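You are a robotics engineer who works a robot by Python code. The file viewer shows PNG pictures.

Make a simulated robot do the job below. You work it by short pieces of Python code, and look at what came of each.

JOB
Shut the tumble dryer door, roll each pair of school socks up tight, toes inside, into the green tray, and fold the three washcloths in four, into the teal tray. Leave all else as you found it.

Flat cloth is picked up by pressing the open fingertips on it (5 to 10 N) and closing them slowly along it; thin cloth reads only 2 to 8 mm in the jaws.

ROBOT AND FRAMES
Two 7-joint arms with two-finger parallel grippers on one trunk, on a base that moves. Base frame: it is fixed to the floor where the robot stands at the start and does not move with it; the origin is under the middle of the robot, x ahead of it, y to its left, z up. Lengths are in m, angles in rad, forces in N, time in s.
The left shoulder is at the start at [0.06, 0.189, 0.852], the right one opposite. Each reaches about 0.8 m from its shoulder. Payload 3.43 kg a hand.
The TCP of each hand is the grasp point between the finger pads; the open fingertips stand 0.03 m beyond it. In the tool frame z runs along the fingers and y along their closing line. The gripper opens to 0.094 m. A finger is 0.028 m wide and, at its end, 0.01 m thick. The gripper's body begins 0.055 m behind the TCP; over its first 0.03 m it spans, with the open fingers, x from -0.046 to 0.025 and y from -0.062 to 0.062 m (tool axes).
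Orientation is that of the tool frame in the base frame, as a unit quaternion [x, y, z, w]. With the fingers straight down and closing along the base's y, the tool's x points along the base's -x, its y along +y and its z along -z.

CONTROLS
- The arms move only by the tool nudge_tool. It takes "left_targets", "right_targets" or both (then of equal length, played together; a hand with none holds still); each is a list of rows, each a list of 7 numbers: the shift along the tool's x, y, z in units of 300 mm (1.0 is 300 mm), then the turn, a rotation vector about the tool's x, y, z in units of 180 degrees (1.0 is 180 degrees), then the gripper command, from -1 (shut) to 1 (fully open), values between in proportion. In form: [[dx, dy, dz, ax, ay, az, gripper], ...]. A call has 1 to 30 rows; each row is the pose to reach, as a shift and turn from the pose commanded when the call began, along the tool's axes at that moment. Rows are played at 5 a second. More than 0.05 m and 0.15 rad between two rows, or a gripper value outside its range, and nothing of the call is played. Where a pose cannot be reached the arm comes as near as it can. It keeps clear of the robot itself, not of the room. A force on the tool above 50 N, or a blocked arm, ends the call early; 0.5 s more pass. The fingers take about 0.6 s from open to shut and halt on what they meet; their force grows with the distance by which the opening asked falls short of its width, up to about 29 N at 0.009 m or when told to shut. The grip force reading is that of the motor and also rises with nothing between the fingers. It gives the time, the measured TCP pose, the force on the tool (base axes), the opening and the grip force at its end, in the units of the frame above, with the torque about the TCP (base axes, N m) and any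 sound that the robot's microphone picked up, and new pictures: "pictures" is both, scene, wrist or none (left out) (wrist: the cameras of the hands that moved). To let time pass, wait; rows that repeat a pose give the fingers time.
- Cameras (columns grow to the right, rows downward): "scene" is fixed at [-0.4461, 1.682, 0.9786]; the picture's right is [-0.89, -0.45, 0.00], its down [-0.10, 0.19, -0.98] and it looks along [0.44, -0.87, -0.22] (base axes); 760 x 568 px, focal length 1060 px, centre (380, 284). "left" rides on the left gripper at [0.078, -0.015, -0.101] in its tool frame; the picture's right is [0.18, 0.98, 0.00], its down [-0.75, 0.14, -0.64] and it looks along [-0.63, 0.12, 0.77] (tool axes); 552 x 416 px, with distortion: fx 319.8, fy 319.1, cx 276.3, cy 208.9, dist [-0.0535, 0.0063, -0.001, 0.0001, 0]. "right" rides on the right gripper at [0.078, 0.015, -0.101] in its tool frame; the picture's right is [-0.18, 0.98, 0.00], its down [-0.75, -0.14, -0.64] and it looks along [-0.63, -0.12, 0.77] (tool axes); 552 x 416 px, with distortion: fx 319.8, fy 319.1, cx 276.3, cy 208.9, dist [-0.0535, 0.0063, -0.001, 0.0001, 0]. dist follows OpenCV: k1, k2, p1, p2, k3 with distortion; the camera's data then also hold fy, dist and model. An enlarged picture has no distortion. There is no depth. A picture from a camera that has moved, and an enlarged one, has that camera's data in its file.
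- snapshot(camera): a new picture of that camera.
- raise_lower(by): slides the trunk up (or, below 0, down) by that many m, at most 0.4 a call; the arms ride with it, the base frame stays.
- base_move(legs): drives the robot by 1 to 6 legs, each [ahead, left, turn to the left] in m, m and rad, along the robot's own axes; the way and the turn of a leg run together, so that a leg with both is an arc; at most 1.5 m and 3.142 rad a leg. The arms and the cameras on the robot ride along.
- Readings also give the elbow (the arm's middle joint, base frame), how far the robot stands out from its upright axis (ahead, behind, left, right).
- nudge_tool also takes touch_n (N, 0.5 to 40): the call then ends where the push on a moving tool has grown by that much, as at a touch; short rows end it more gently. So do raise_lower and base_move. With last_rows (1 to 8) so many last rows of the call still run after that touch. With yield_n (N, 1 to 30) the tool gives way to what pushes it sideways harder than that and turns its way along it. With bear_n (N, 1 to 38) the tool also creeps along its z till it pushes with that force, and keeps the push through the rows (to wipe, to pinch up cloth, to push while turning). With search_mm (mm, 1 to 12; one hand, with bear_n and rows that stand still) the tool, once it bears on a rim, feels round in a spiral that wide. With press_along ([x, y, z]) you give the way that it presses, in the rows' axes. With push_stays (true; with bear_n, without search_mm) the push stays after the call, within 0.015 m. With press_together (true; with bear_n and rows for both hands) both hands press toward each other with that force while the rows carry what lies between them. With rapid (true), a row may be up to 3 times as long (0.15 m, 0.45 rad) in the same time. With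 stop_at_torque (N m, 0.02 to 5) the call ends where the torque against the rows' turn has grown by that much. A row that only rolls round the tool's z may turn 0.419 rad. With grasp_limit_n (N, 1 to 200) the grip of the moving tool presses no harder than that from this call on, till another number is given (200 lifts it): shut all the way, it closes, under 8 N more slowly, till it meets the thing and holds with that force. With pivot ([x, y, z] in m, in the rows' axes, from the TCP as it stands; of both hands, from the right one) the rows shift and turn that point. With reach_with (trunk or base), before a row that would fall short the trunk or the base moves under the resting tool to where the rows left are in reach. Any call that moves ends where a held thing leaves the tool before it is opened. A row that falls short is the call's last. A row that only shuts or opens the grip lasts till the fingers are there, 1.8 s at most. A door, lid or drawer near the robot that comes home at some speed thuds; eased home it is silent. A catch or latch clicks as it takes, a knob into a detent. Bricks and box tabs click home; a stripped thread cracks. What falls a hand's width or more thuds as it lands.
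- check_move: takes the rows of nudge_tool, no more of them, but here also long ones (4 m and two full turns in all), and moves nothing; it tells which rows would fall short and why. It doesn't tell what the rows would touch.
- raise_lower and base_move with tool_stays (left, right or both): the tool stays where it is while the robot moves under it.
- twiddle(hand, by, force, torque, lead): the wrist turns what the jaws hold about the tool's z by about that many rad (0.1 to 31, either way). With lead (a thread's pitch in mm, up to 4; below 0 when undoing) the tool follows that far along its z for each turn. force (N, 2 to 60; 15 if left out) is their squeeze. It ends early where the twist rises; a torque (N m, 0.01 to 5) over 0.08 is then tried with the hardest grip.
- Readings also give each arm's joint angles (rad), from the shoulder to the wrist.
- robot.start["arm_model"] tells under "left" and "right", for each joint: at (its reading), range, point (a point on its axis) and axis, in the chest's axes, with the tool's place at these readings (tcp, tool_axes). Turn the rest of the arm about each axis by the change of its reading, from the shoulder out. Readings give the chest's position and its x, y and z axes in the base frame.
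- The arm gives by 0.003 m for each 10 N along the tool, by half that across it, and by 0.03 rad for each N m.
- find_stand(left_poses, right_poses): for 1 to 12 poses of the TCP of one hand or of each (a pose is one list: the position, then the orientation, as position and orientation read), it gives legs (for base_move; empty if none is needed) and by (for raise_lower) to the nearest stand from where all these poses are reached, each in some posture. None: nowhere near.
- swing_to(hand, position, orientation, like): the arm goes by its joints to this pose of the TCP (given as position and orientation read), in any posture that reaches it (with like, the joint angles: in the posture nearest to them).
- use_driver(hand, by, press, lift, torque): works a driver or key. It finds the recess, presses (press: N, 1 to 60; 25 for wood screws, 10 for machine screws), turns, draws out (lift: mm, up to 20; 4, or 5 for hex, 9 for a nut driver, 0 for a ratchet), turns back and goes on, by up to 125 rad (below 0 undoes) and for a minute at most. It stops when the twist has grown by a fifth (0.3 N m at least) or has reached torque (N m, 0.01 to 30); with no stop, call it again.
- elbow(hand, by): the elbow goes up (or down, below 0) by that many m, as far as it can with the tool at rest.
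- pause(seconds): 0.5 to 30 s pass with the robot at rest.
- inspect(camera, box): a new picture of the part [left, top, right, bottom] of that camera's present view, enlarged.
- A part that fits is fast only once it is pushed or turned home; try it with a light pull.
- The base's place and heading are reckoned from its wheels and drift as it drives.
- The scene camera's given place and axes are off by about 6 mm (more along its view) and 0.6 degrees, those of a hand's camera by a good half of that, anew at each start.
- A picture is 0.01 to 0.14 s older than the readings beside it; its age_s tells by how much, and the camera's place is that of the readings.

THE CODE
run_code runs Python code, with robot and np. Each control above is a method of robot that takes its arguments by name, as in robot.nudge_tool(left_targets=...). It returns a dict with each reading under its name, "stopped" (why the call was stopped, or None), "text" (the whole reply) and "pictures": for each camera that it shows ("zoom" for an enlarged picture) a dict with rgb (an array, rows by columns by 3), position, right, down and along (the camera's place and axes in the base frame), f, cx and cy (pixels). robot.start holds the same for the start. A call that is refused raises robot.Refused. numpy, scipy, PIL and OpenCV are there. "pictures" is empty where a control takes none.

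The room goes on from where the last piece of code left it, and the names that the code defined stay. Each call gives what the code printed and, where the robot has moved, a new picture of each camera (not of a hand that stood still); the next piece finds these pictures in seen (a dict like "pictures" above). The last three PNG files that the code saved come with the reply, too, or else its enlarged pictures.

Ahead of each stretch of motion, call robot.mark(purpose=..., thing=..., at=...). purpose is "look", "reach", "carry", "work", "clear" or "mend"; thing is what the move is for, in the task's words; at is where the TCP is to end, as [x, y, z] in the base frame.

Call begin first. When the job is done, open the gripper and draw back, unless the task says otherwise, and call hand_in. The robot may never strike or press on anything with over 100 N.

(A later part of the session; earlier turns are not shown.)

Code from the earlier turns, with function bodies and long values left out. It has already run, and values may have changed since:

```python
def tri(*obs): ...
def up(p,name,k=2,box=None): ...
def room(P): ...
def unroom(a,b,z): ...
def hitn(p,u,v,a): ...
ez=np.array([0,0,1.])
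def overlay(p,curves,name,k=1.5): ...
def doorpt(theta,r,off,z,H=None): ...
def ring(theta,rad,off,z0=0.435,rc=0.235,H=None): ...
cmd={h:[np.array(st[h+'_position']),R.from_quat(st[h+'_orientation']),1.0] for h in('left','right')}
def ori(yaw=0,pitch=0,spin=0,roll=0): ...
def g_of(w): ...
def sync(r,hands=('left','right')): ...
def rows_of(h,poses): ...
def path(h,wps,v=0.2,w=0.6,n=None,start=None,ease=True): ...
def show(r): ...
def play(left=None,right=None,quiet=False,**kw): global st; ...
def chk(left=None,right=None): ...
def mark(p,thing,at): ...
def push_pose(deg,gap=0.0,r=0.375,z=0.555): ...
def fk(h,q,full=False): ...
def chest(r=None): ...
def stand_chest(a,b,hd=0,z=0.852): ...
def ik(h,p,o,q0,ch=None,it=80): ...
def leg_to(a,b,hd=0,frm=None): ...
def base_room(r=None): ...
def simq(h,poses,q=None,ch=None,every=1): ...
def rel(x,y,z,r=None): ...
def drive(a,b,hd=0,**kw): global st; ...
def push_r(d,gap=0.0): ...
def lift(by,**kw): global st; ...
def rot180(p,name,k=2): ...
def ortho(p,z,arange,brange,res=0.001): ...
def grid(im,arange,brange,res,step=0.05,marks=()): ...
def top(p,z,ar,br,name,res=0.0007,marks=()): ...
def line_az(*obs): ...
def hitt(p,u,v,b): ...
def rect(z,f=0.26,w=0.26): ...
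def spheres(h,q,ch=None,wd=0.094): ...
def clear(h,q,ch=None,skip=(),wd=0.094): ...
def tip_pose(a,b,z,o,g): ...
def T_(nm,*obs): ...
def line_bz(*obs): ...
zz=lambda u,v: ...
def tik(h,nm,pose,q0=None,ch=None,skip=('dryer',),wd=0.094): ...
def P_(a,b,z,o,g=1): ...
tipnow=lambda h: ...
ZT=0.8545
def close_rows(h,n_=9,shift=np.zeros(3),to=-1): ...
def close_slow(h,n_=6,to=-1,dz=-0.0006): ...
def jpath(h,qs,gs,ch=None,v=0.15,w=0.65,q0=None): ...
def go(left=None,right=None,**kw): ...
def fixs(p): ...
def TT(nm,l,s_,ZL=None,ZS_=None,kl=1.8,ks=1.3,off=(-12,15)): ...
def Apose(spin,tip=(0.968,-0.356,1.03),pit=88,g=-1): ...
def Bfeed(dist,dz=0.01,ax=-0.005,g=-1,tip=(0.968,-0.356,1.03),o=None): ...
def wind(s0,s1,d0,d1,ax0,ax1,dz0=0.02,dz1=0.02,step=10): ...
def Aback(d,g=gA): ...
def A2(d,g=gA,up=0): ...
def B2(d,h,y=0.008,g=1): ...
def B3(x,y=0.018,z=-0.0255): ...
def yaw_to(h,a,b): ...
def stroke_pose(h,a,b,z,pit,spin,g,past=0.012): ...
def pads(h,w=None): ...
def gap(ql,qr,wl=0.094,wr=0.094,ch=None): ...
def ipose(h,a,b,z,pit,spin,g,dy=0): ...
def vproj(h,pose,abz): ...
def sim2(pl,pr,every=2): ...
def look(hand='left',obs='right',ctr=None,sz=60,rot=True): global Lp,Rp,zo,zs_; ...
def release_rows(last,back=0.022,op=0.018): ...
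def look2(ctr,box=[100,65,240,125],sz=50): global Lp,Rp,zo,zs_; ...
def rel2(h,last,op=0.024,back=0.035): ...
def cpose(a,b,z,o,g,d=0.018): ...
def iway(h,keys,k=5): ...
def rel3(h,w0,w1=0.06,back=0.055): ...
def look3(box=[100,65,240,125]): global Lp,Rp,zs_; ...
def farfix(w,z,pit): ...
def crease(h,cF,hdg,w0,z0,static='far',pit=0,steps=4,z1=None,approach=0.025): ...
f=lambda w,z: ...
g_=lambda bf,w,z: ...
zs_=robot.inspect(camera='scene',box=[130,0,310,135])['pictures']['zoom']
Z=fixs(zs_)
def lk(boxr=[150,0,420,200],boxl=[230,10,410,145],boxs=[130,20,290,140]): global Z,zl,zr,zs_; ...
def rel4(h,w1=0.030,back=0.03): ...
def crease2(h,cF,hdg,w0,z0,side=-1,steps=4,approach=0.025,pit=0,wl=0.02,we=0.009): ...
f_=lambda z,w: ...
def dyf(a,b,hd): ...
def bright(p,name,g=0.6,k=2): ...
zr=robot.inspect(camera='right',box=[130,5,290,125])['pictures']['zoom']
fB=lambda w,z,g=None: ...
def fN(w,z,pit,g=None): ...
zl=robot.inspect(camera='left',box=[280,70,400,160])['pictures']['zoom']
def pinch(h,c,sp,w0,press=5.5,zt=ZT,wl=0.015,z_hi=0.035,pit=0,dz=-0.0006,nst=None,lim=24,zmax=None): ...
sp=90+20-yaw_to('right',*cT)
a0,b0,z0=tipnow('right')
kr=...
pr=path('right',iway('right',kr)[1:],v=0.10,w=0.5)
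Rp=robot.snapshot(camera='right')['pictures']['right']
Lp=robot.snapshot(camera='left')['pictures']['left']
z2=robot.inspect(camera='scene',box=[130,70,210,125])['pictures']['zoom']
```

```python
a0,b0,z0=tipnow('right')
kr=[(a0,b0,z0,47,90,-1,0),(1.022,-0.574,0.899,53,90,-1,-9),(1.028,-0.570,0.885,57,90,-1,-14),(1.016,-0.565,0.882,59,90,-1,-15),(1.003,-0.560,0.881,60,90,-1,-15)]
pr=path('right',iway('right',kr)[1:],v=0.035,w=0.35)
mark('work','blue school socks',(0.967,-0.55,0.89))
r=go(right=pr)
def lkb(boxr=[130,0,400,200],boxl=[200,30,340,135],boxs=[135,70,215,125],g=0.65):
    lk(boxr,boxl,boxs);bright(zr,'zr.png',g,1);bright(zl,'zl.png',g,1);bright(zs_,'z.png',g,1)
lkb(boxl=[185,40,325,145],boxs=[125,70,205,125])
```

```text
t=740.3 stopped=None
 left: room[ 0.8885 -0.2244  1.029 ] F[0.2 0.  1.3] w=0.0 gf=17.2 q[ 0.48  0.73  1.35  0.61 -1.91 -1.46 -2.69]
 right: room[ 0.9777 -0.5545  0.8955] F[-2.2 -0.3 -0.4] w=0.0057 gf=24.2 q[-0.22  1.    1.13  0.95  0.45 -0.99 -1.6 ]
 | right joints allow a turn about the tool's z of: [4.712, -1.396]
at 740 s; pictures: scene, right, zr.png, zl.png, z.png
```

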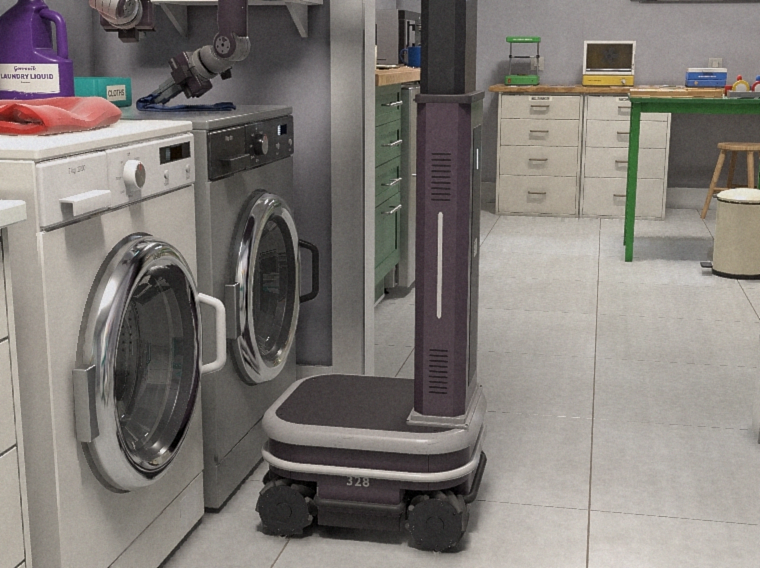

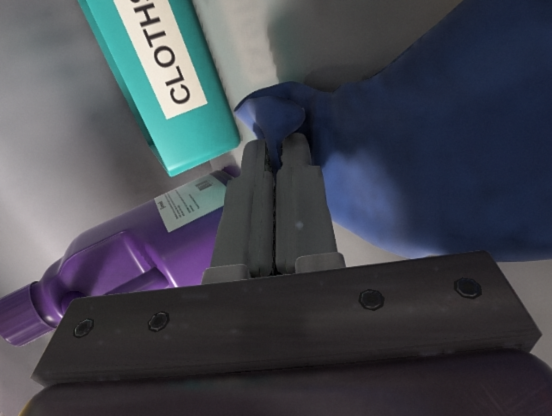

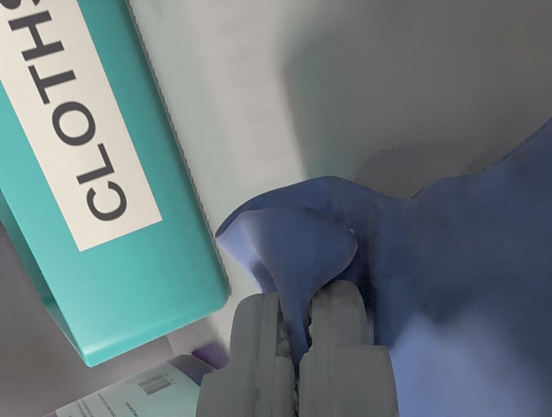

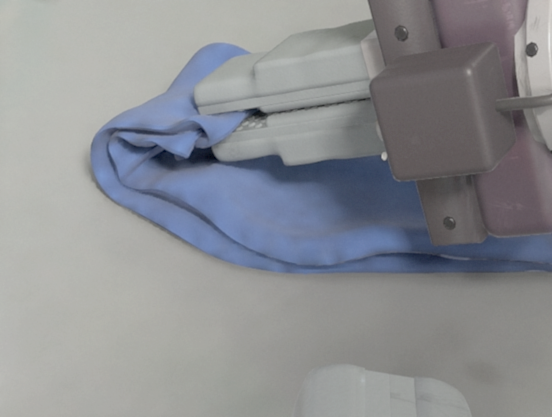

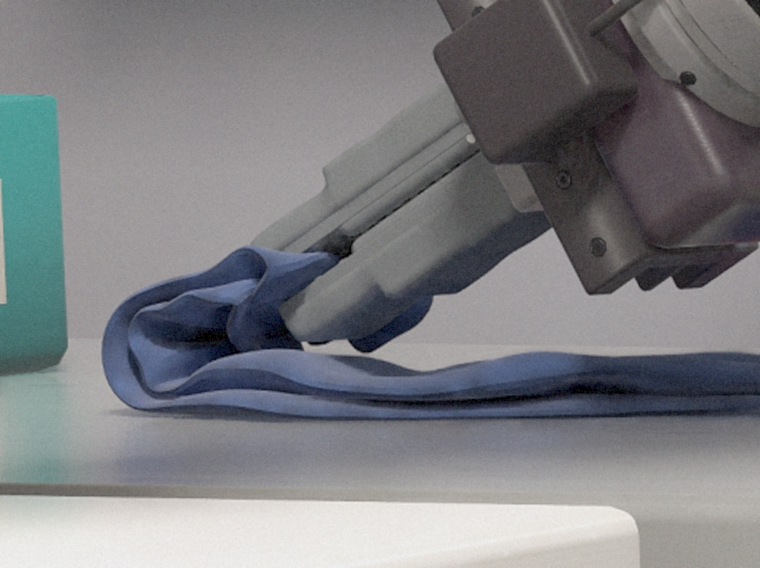

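```python
kr=[(1.003,-0.560,0.881,60,90,-1,-15),(1.001,-0.559,0.877,61,90,-1,-15),(0.996,-0.557,0.874,61,90,-1,-15)]
pr=path('right',iway('right',kr)[1:],v=0.02,w=0.35)
r=go(right=pr,quiet=True)
p_,o_,_=cmd['right'];yv=o_.apply([0,1,0]);yv*=np.sign(yv[2]);zv=o_.apply([0,0,1]);hv=zv*[1,1,0];hv/=np.linalg.norm(hv)
pr=[(p_+yv*0.004,o_,g_of(0.016)),(p_+yv*0.008,o_,g_of(0.023)),(p_+yv*0.012,o_,g_of(0.030))]
mark('clear','blue school socks',(0.94,-0.545,0.925))
r=play(right=pr,grasp_limit_n=200)
lkb(boxl=[185,40,325,145],boxs=[125,70,205,125])
```

```text
t=742.6 stopped=None
 left: room[ 0.8886 -0.2244  1.0289] F[0.3 0.  1.3] w=0.0 gf=16.7 q[ 0.48  0.73  1.35  0.61 -1.91 -1.46 -2.69]
 right: room[ 0.9758 -0.5529  0.8981] F[-2.6 -0.6 -0.5] w=0.0297 gf=0.0 q[-0.22  1.    1.14  0.95  0.44 -1.02 -1.6 ]
 | right joints allow a turn about the tool's z of: [4.712, -1.396]
at 743 s; pictures: scene, right, zr.png, zl.png, z.png
```

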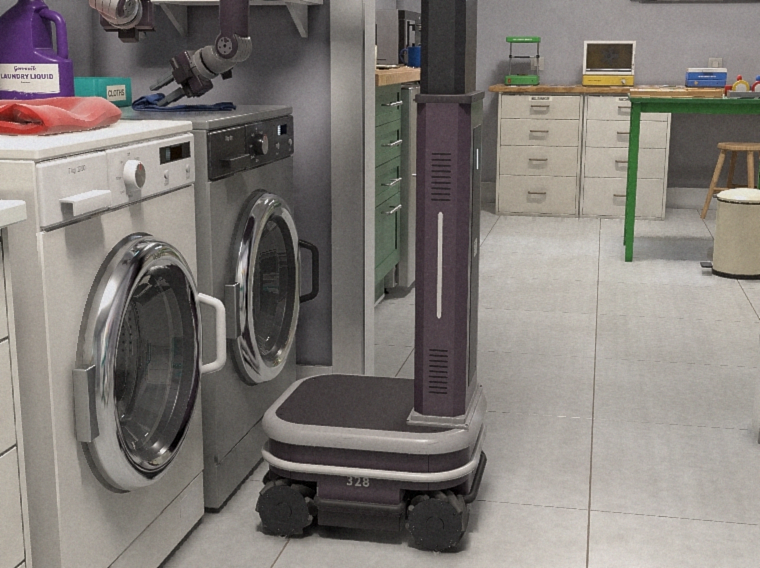

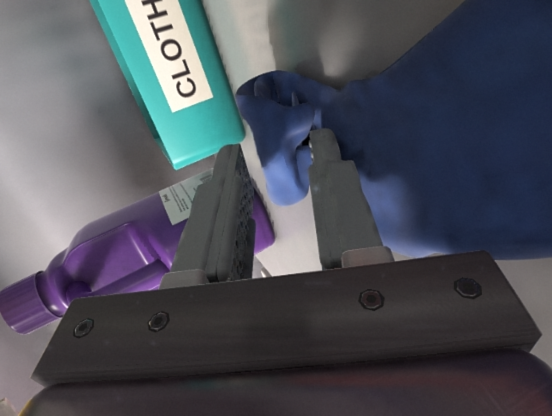

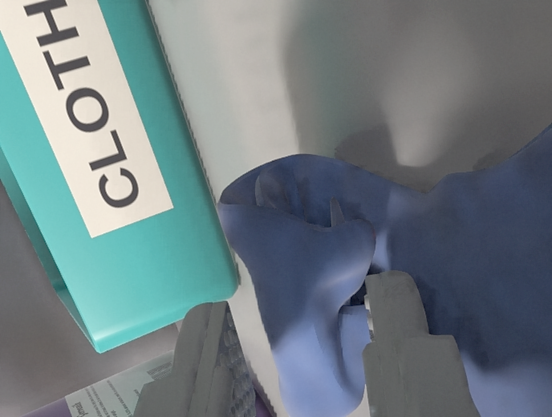

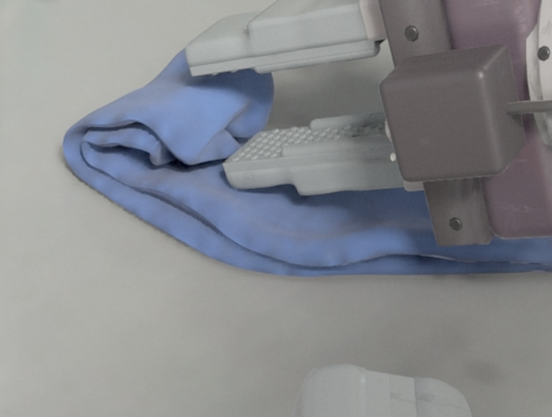

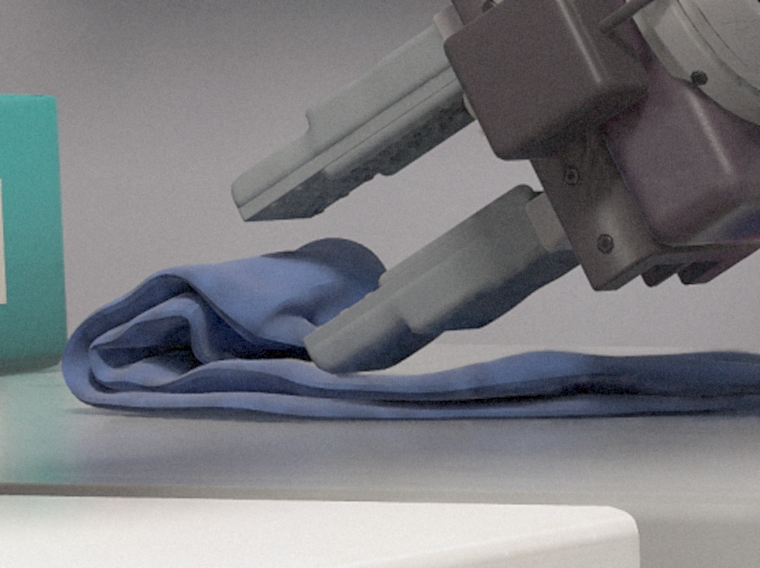

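```python
p1,o_,G=cmd['right']
pr=path('right',[(p1-hv*0.012+ez*0.001,o_,G),(p1-hv*0.022+ez*0.01,o_,G),(p1-hv*0.024+ez*0.028,o_,G)],v=0.04)
r=go(right=pr,quiet=True)
a0,b0,z0=tipnow('right');G2=g_of(0.038)
dy0=-15+yaw_to('right',0.996,-0.557)-yaw_to('right',a0,b0)
kr=[(a0,b0,z0,61,90,G,dy0),(0.99,-0.56,0.922,42,85,G2,0),(1.012,-0.566,0.926,18,77,G2,0),(1.025,-0.57,0.92,3,72,G2,0)]
pr=path('right',iway('right',kr)[1:],v=0.1,w=0.6)
mark('reach','blue school socks',(1.025,-0.57,0.893))
r=go(right=pr)
Rp=robot.snapshot(camera='right')['pictures']['right']
top(Rp,ZT+0.015,(0.92,1.10),(-0.66,-0.48),'tr.png',0.0003)
zl=robot.inspect(camera='left',box=[185,40,325,145])['pictures']['zoom'];bright(zl,'zl.png',0.7,1)
z2=robot.inspect(camera='scene',box=[125,80,195,125])['pictures']['zoom'];bright(z2,'z.png',0.65,1)
```

```text
t=747.7 stopped=None
 left: room[ 0.8883 -0.2246  1.029 ] F[0.2 0.2 1.3] w=0.0 gf=16.3 q[ 0.48  0.72  1.35  0.61 -1.92 -1.46 -2.69]
 right: room[ 1.0233 -0.5701  0.9492] F[-0.7  0.   0.6] w=0.0378 gf=0.0 q[-0.02  1.13  0.35  0.99 -0.    0.63 -1.25]
 | right joints allow a turn about the tool's z of: [4.189, -1.745]
at 748 s; pictures: scene, right, tr.png, zl.png, z.png
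```

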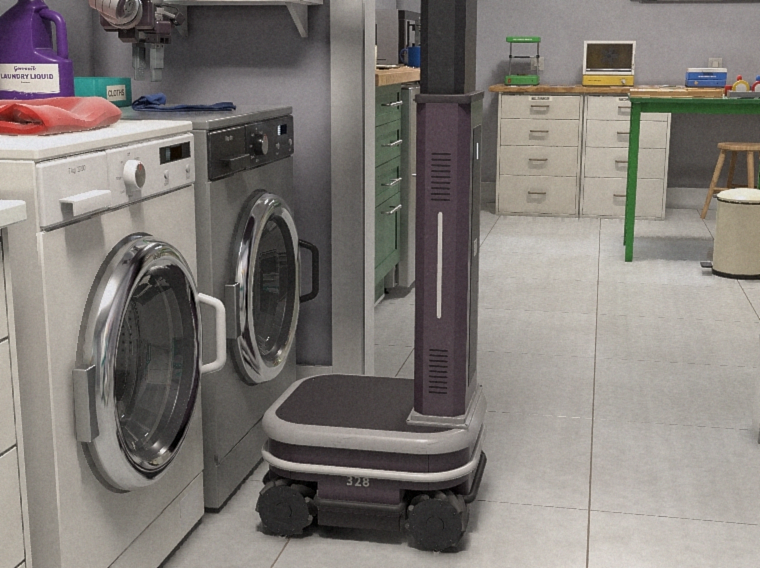

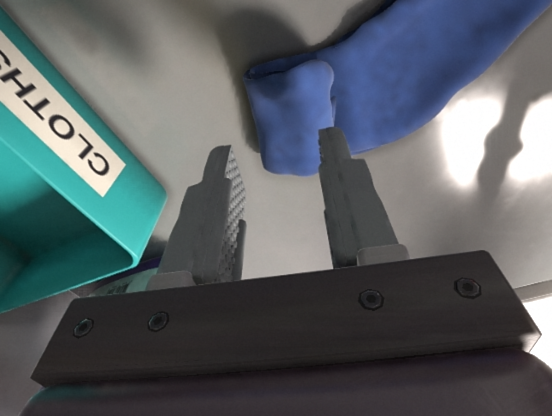

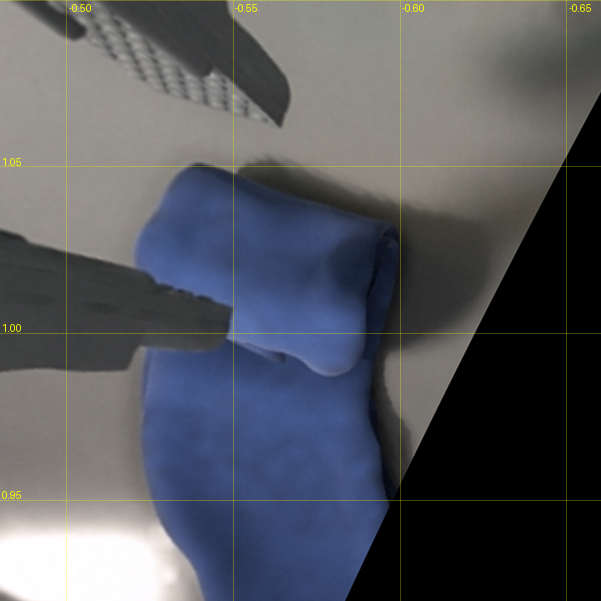

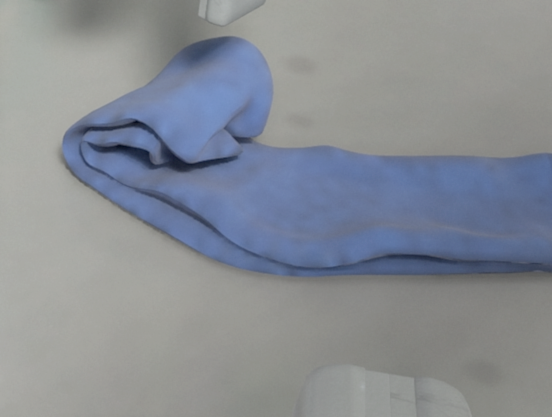

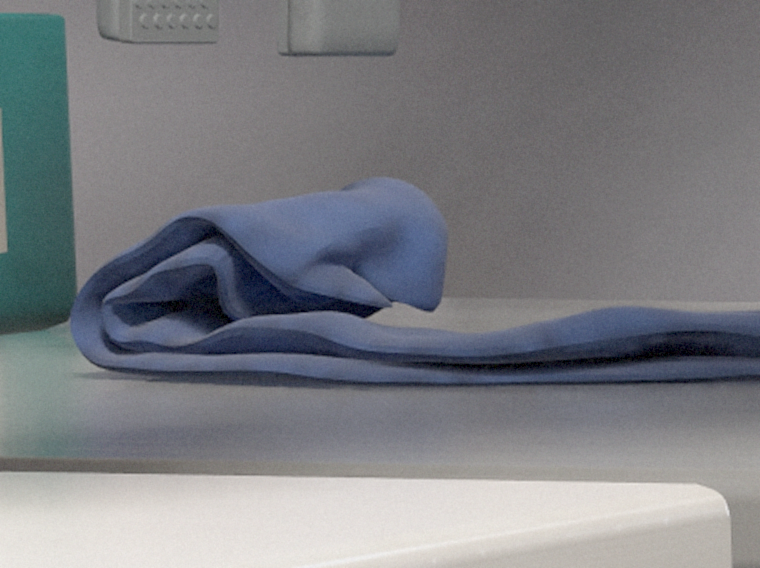

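```python
hd=-18;u_=np.array([np.cos(np.radians(hd)),np.sin(np.radians(hd))]);cF=np.array([1.013,-0.558]);sp=90+hd-yaw_to('right',*cF)
fC=lambda d,w,z,g=None:ipose('right',*(cF+u_*(d+w/2)),z,0,sp,g_of(w) if g is None else g)
pr=path('right',[fC(0.016,0.038,ZT+0.04),fC(0.014,0.038,ZT+0.028),fC(0.006,0.038,ZT+0.016),fC(0,0.038,ZT+0.0088)],v=0.04)
mark('work','blue school socks',(1.016,-0.559,ZT+0.04))
r=go(right=pr)
lkb(boxr=[100,0,450,260],boxl=[185,40,325,145],boxs=[125,80,195,125])
```

```text
t=750.4 stopped=None
 left: room[ 0.8884 -0.2245  1.0289] F[0.1 0.3 1.3] w=0.0 gf=16.7 q[ 0.48  0.72  1.35  0.61 -1.92 -1.46 -2.69]
 right: room[ 1.0319 -0.5643  0.8937] F[ 0.6 -0.2  2.9] w=0.0375 gf=0.2 q[-0.04  1.41  0.24  0.75 -0.01  0.74 -1.2 ]
 | right joints allow a turn about the tool's z of: [4.189, -1.745]
at 750 s; pictures: scene, right, zr.png, zl.png, z.png
```

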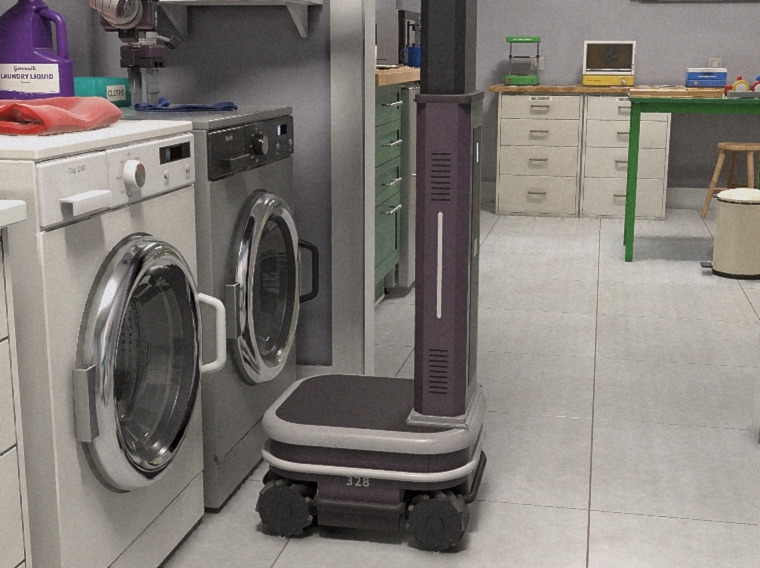

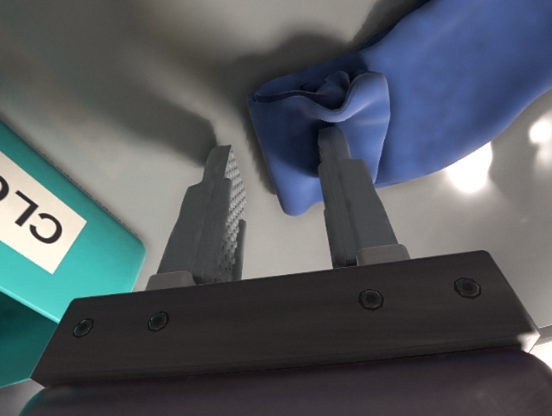

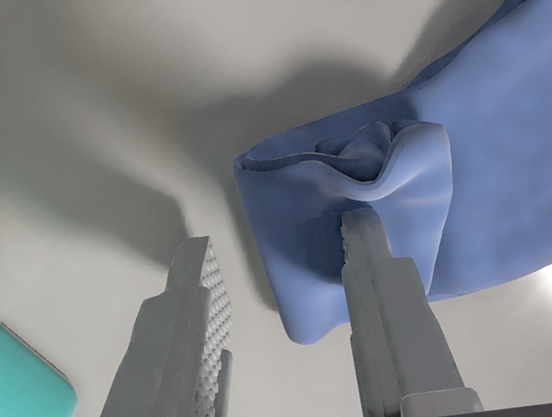

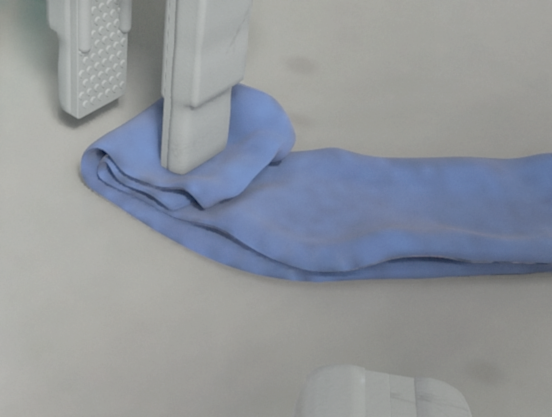

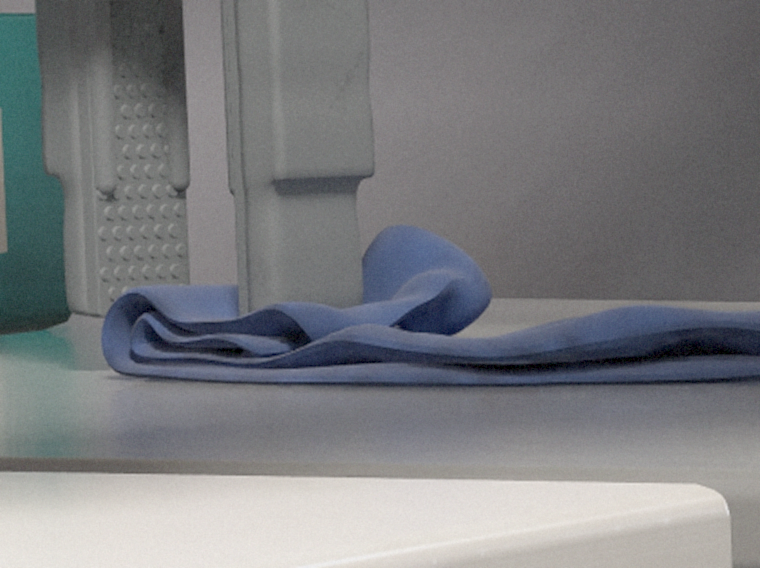

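```python
def fD(w,z,pit,g=None): return ipose('right',*(cF+u_*w/2),z+w/2*np.sin(np.radians(pit)),pit,sp,g_of(w) if g is None else g)
pr=[fD(0.038,ZT+0.0082,-4),fD(0.031,ZT+0.0078,-5),fD(0.024,ZT+0.0075,-5),fD(0.016,ZT+0.0075,-5),fD(0.007,ZT+0.0075,-5,-1),fD(0.007,ZT+0.0075,-5,-1)]
r=go(right=pr)
lkb(boxr=[100,0,450,260],boxl=[185,40,325,145],boxs=[125,80,195,125])
```

```text
t=751.9 stopped=None
 left: room[ 0.8884 -0.2245  1.0289] F[0.5 0.  1.4] w=0.0 gf=16.7 q[ 0.48  0.72  1.35  0.61 -1.92 -1.46 -2.69]
 right: room[ 1.0196 -0.5591  0.8925] F[ 0.7 -0.4  3.2] w=0.0075 gf=8.3 q[-0.05  1.44  0.2   0.73 -0.01  0.85 -1.19]
 | right joints allow a turn about the tool's z of: [4.189, -1.745]
at 752 s; pictures: scene, right, zr.png, zl.png, z.png
```

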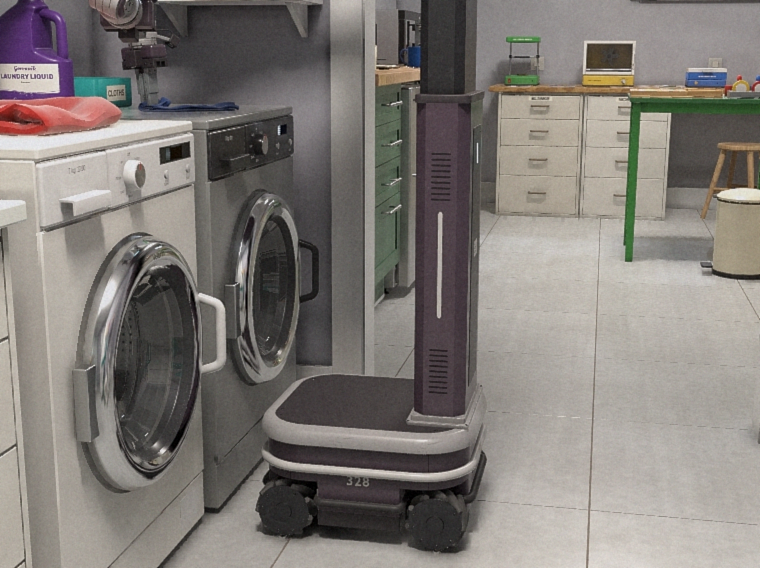

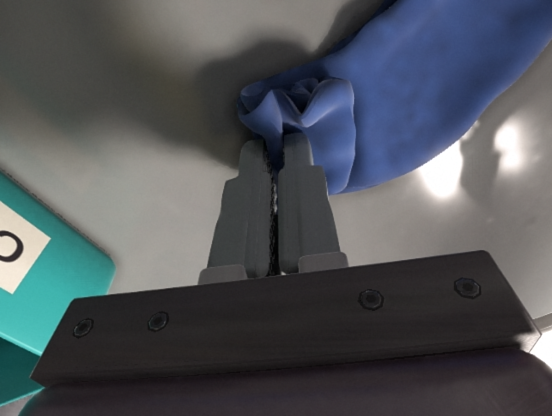

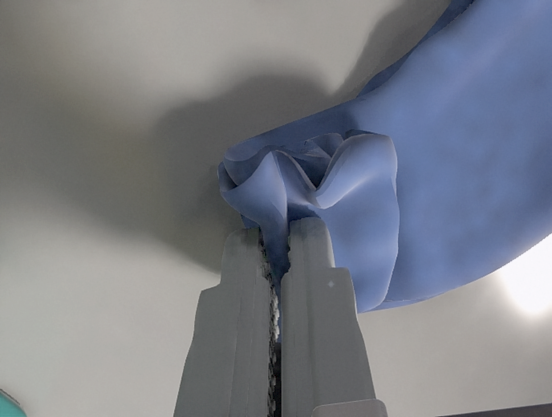

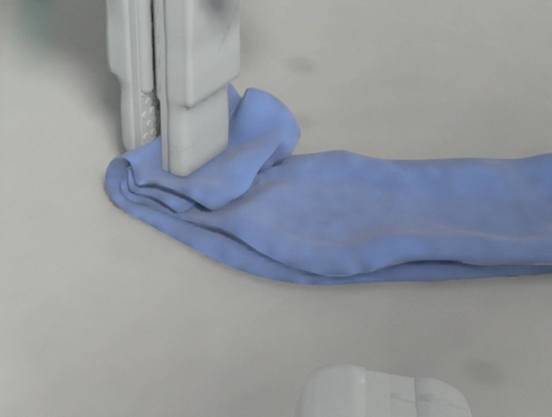

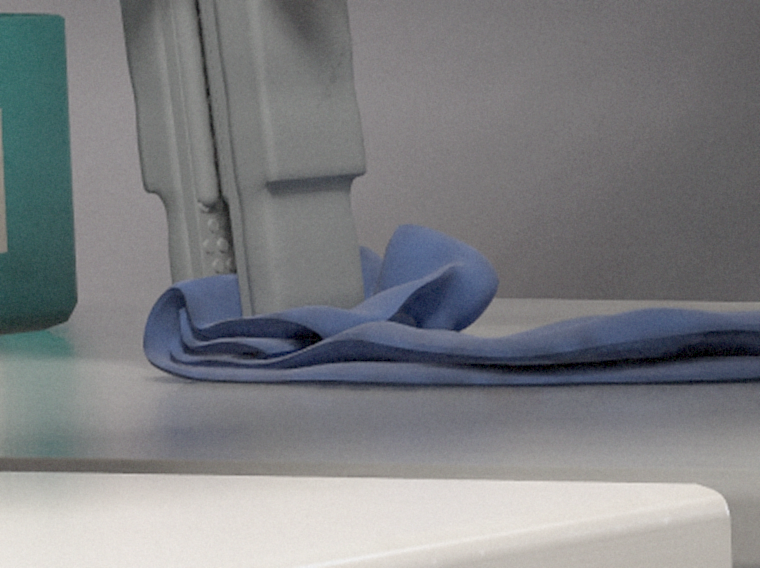

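```python
a0,b0,z0=tipnow('right')
KF=[(a0,b0,z0,-5,sp,-1,0),(1.007,-0.558,ZT+0.028,17,76,-1,0),(0.984,-0.559,ZT+0.041,43,85,-1,0),(0.964,-0.561,ZT+0.037,56,90,-1,2)]
pr=path('right',iway('right',KF)[1:],v=0.06,w=0.5)
mark('work','blue school socks',(0.92,-0.567,ZT+0.04))
r=go(right=pr)
lkb(boxr=[100,0,450,260],boxl=[200,30,360,150],boxs=[135,70,215,125])
```

```text
t=755.8 stopped=None
 left: room[ 0.8885 -0.2246  1.0289] F[0.4 0.  1.3] w=0.0 gf=16.5 q[ 0.48  0.73  1.35  0.61 -1.91 -1.46 -2.69]
 right: room[ 0.9388 -0.5626  0.9071] F[-2.1  0.1 -0.7] w=0.0066 gf=5.9 q[-0.02  0.94  1.03  1.31 -0.05 -1.12 -1.58]
 | right joints allow a turn about the tool's z of: [4.538, -1.396]
at 757 s; pictures: scene, right, zr.png, zl.png, z.png
```

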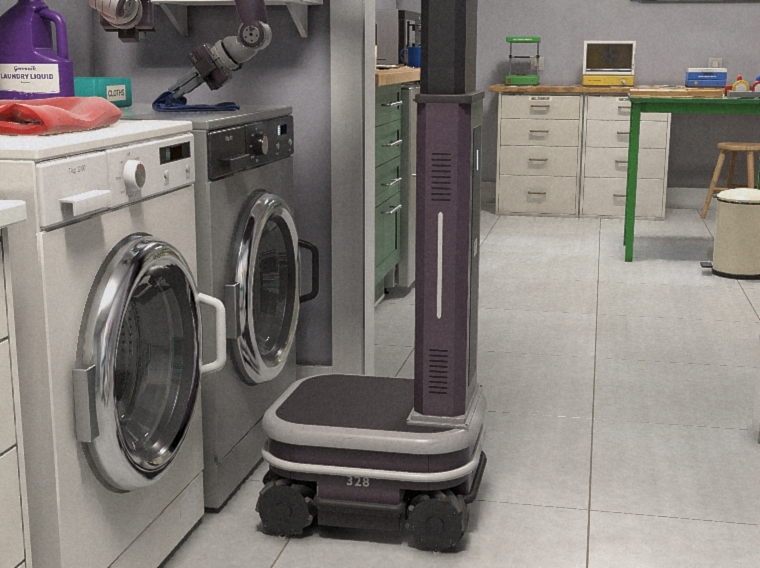

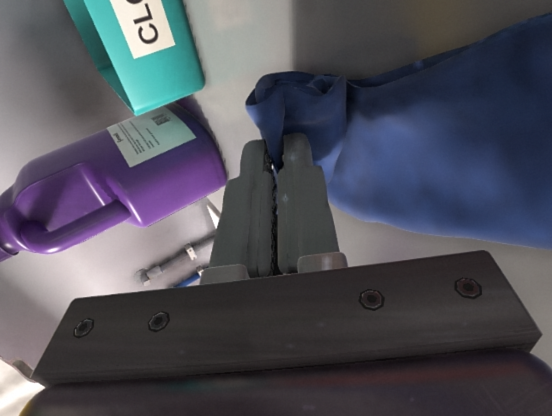

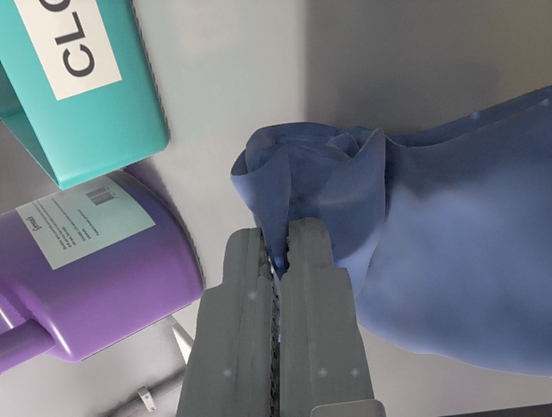

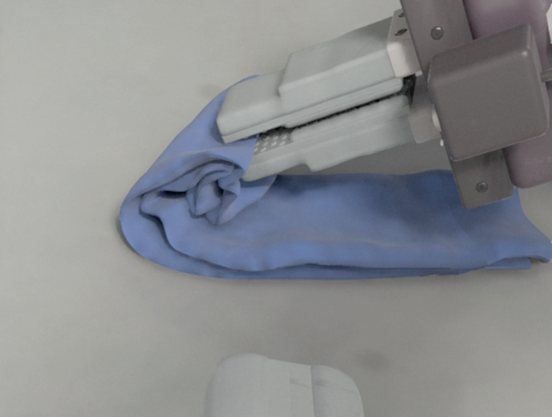

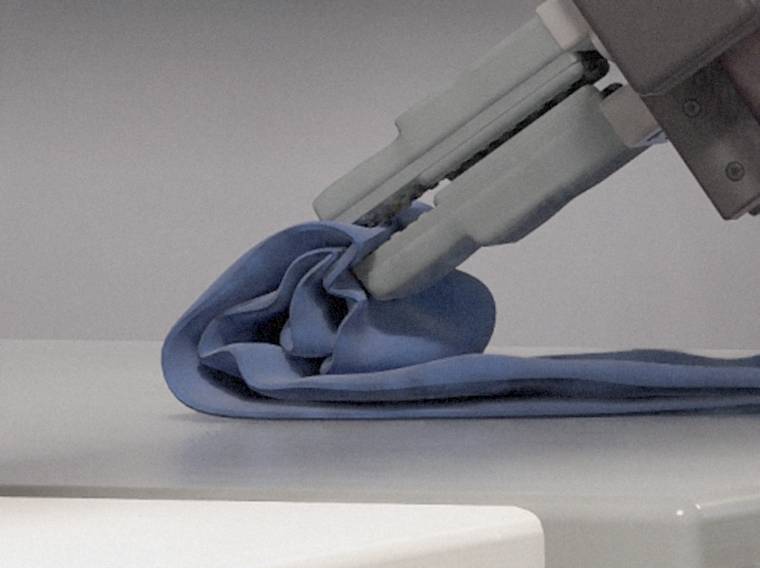

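```python
KF=[(0.964,-0.561,ZT+0.037,56,90,-1,2),(0.952,-0.563,ZT+0.031,59,90,-1,5),(0.944,-0.565,ZT+0.023,61,90,-1,7)]
pr=path('right',iway('right',KF)[1:],v=0.03,w=0.4)
r=go(right=pr,quiet=True)
p_,o_,_=cmd['right'];yv=o_.apply([0,1,0]);yv*=np.sign(yv[2]);zv=o_.apply([0,0,1]);hv=zv*[1,1,0];hv/=np.linalg.norm(hv)
z0_=robot.inspect(camera='scene',box=[140,70,220,125])['pictures']['zoom'];bright(z0_,'z0.png',0.65,1)
pr=rel4('right',back=0.022)
mark('clear','blue school socks',(0.90,-0.57,0.925))
r=go(right=pr)
zl=robot.inspect(camera='left',box=[200,30,360,150])['pictures']['zoom'];bright(zl,'zl.png',0.7,1)
z2=robot.inspect(camera='scene',box=[140,70,220,125])['pictures']['zoom'];bright(z2,'z.png',0.65,1)
```

```text
t=760.8 stopped=None
 left: room[ 0.8885 -0.2246  1.029 ] F[0.4 0.  1.4] w=0.0 gf=16.4 q[ 0.48  0.73  1.35  0.61 -1.91 -1.47 -2.69]
 right: room[ 0.8986 -0.572   0.9261] F[-2.6 -0.4 -0.7] w=0.0297 gf=0.1 q[ 0.09  0.88  1.14  1.39 -0.22 -1.32 -1.64]
 | right joints allow a turn about the tool's z of: [4.538, -1.396]
at 761 s; pictures: scene, right, z0.png, zl.png, z.png
```

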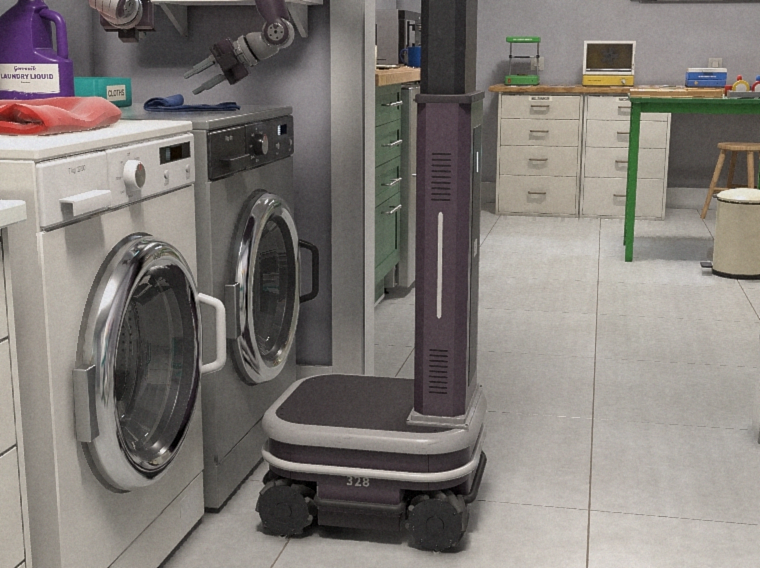

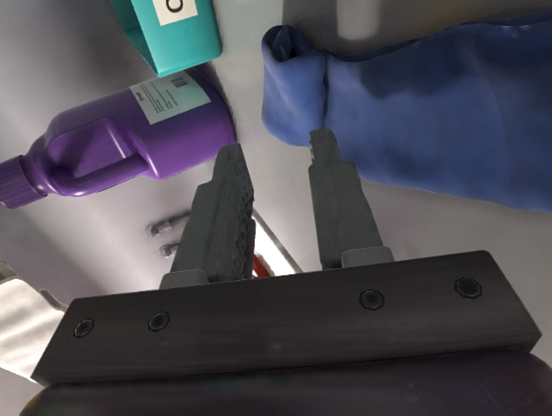

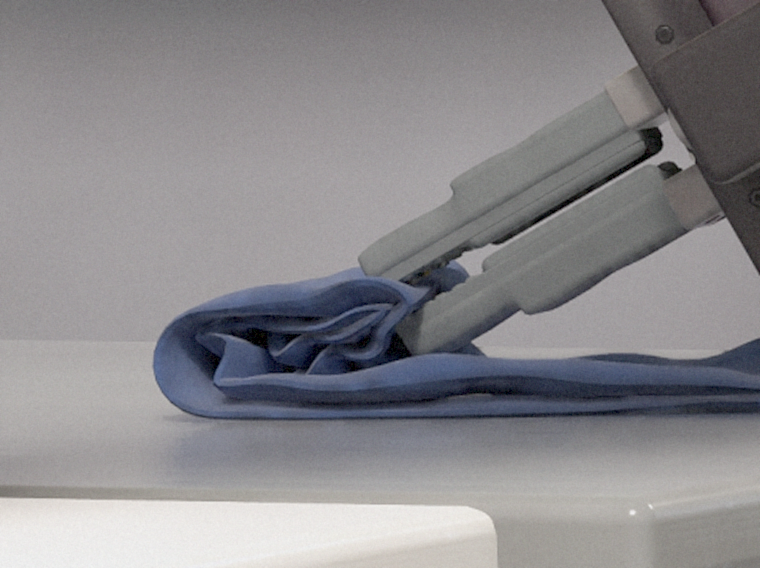

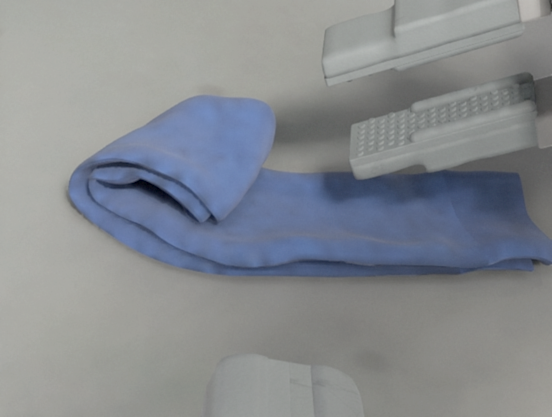

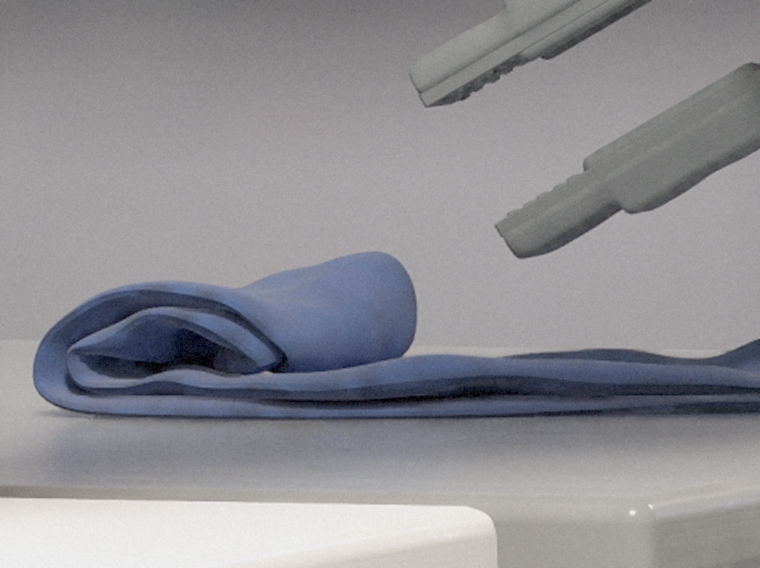

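```python
a0,b0,z0=tipnow('right');G=cmd['right'][2];G2=g_of(0.038)
dy0=7+yaw_to('right',0.944,-0.565)-yaw_to('right',a0,b0)
kr=[(a0,b0,z0,61,90,G,dy0),(0.955,-0.566,0.925,42,86,G2,0),(0.985,-0.564,0.928,18,80,G2,0),(1.0,-0.562,0.922,0,76,G2,0)]
pr=path('right',iway('right',kr)[1:],v=0.1,w=0.6)
mark('reach','blue school socks',(0.99,-0.56,0.893))
r=go(right=pr)
Rp=robot.snapshot(camera='right')['pictures']['right'];Lp=robot.snapshot(camera='left')['pictures']['left']
top(Rp,ZT+0.016,(0.88,1.06),(-0.66,-0.48),'tr.png',0.0003)
top(Lp,ZT+0.005,(0.78,1.08),(-0.68,-0.46),'tl.png',0.0004)
```

```text
t=763.4 stopped=None
 left: room[ 0.8889 -0.2244  1.0289] F[0.4 0.1 1.4] w=0.0 gf=16.9 q[ 0.48  0.72  1.35  0.61 -1.91 -1.46 -2.69]
 right: room[ 0.9996 -0.5615  0.9512] F[ 0.2 -0.1  0.5] w=0.0378 gf=0.0 q[-0.04  1.07  0.38  1.06  0.    0.63 -1.33]
 | right joints allow a turn about the tool's z of: [4.189, -1.571]
at 763 s; pictures: scene, right, tr.png, tl.png
```

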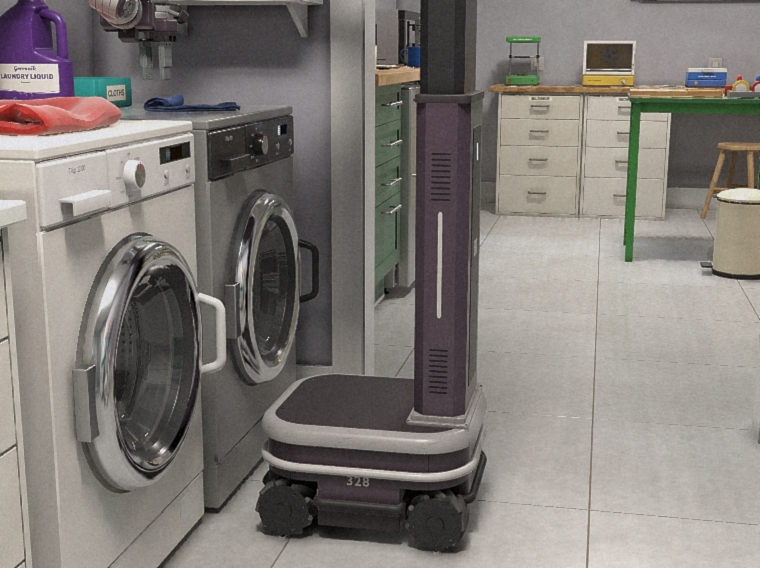

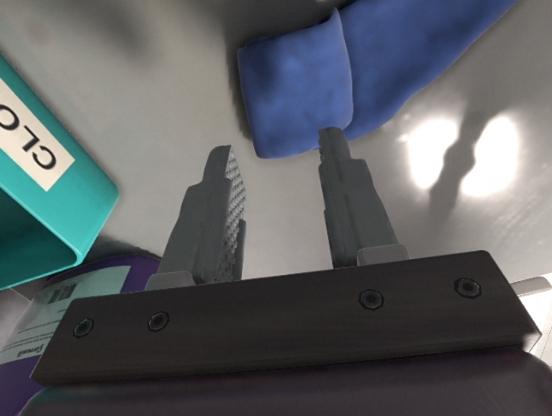

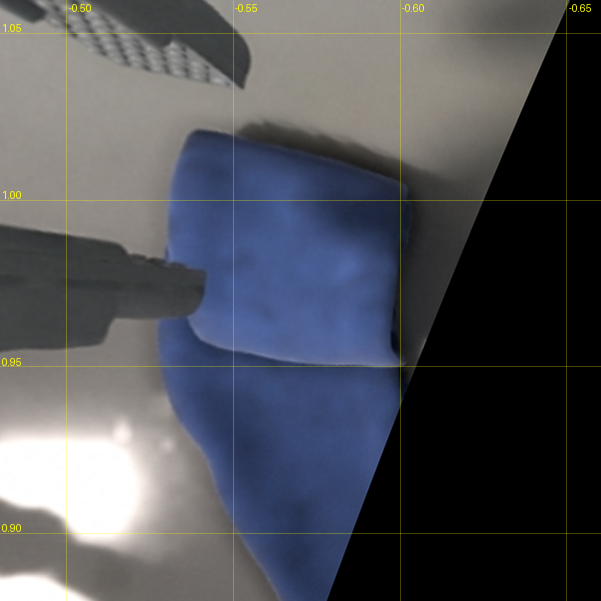

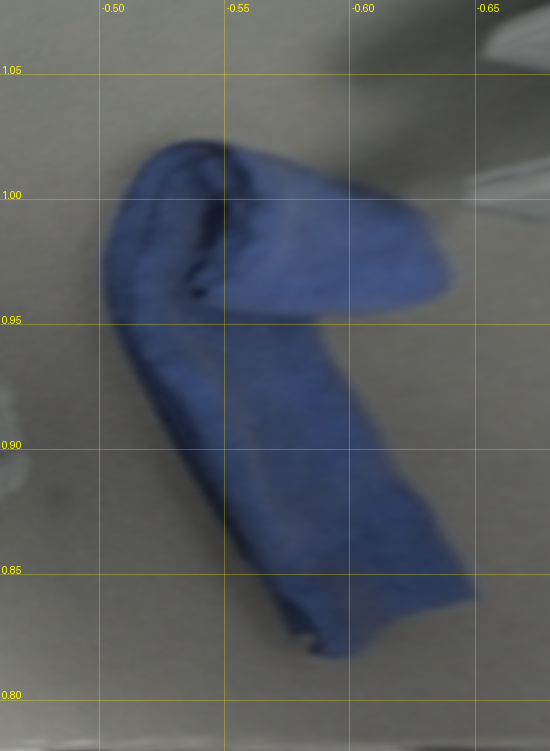

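```python
pr,sp=crease2('right',(0.985,-0.563),-14,0.038,ZT+0.0088,side=1,pit=-3,wl=0.016,we=0.007)
mark('work','blue school socks',(0.875,-0.59,ZT+0.04))
r=go(right=pr);print(tipnow('right'),sp)
lkb(boxr=[100,0,450,260],boxl=[200,30,360,150],boxs=[135,70,215,125])
```

```text
t=765.8 stopped=None
 left: room[ 0.8883 -0.2245  1.0291] F[0.3 0.1 1.2] w=0.0 gf=16.2 q[ 0.48  0.72  1.35  0.61 -1.92 -1.46 -2.69]
 right: room[ 0.9895 -0.5635  0.8924] F[0.3 0.4 2.4] w=0.0075 gf=6.0 q[-0.04  1.26  0.35  0.93 -0.    0.65 -1.28]
 | right joints allow a turn about the tool's z of: [4.189, -1.571]
[ 0.9881 -0.5637  0.8624] 73.52256984709106
at 766 s; pictures: scene, right, zr.png, zl.png, z.png
```

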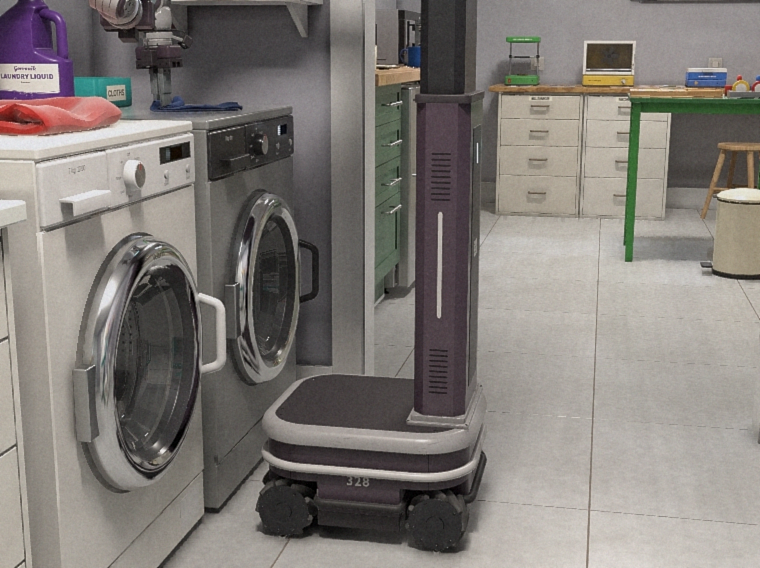

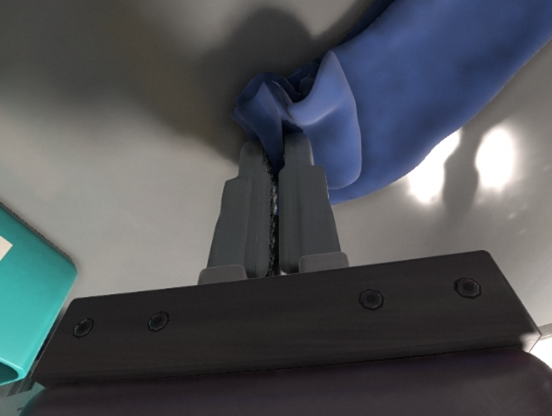

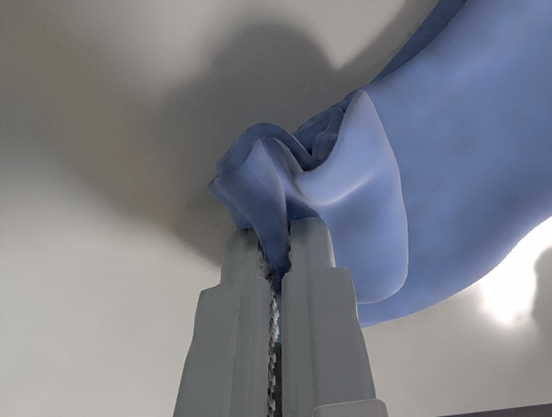

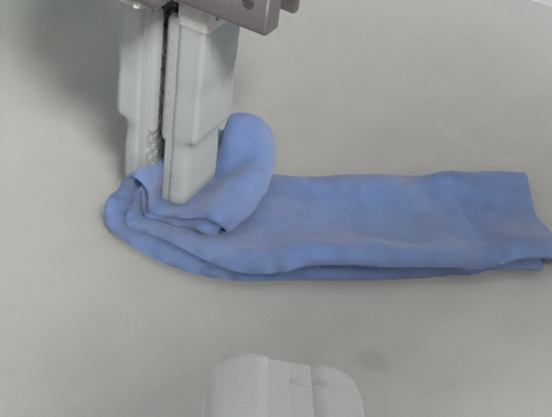

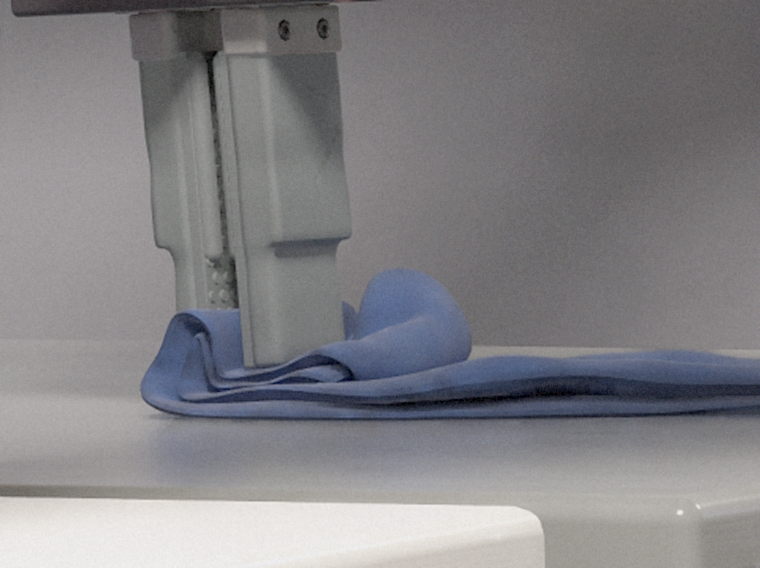

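```python
a0,b0,z0=tipnow('right')
KF=[(a0,b0,z0,-3,sp,-1,0),(0.976,-0.563,ZT+0.03,18,82,-1,0),(0.946,-0.568,ZT+0.044,43,90,-1,2),(0.918,-0.577,ZT+0.039,57,90,-1,11),(0.902,-0.582,ZT+0.025,60,90,-1,14)]
pr=path('right',iway('right',KF)[1:],v=0.055,w=0.5)
sim2([tuple(cmd['left'])]*len(pr),pr,6)
r=go(right=pr)
lkb(boxr=[100,0,450,260],boxl=[220,30,380,150],boxs=[155,70,235,125])
```

```text
0 [ 0.47  0.74  1.34  0.6  -1.92 -1.47 -2.69] 0.0 [-0.04  1.2   0.4   0.98  0.    0.56 -1.31] 0.0 (0.258, 'up1', 'up1') {} {}
6 [ 0.47  0.74  1.34  0.6  -1.92 -1.47 -2.69] 0.0 [-0.04  0.84  0.76  1.37 -0.01 -0.28 -1.48] 0.0 (0.258, 'up1', 'up1') {} {}
12 [ 0.47  0.74  1.34  0.6  -1.92 -1.47 -2.69] 0.0 [ 0.13  0.89  1.09  1.39 -0.28 -1.2  -1.65] 0.0 (0.258, 'up1', 'up1') {} {}
16 [ 0.47  0.74  1.34  0.6  -1.92 -1.47 -2.69] 0.0 [ 0.25  1.01  1.13  1.31 -0.44 -1.32 -1.72] 0.0 (0.258, 'up1', 'up1') {} {}
t=769.6 stopped=None
 left: room[ 0.8885 -0.2248  1.0292] F[0.2 0.1 1.1] w=0.0 gf=16.3 q[ 0.48  0.73  1.35  0.61 -1.91 -1.46 -2.69]
 right: room[ 0.8764 -0.5882  0.8934] F[-2.   0.2 -0.2] w=0.0072 gf=5.0 q[ 0.24  1.    1.14  1.3  -0.43 -1.33 -1.72]
 | right joints allow a turn about the tool's z of: [4.712, -1.222]
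at 770 s; pictures: scene, right, zr.png, zl.png, z.png
```

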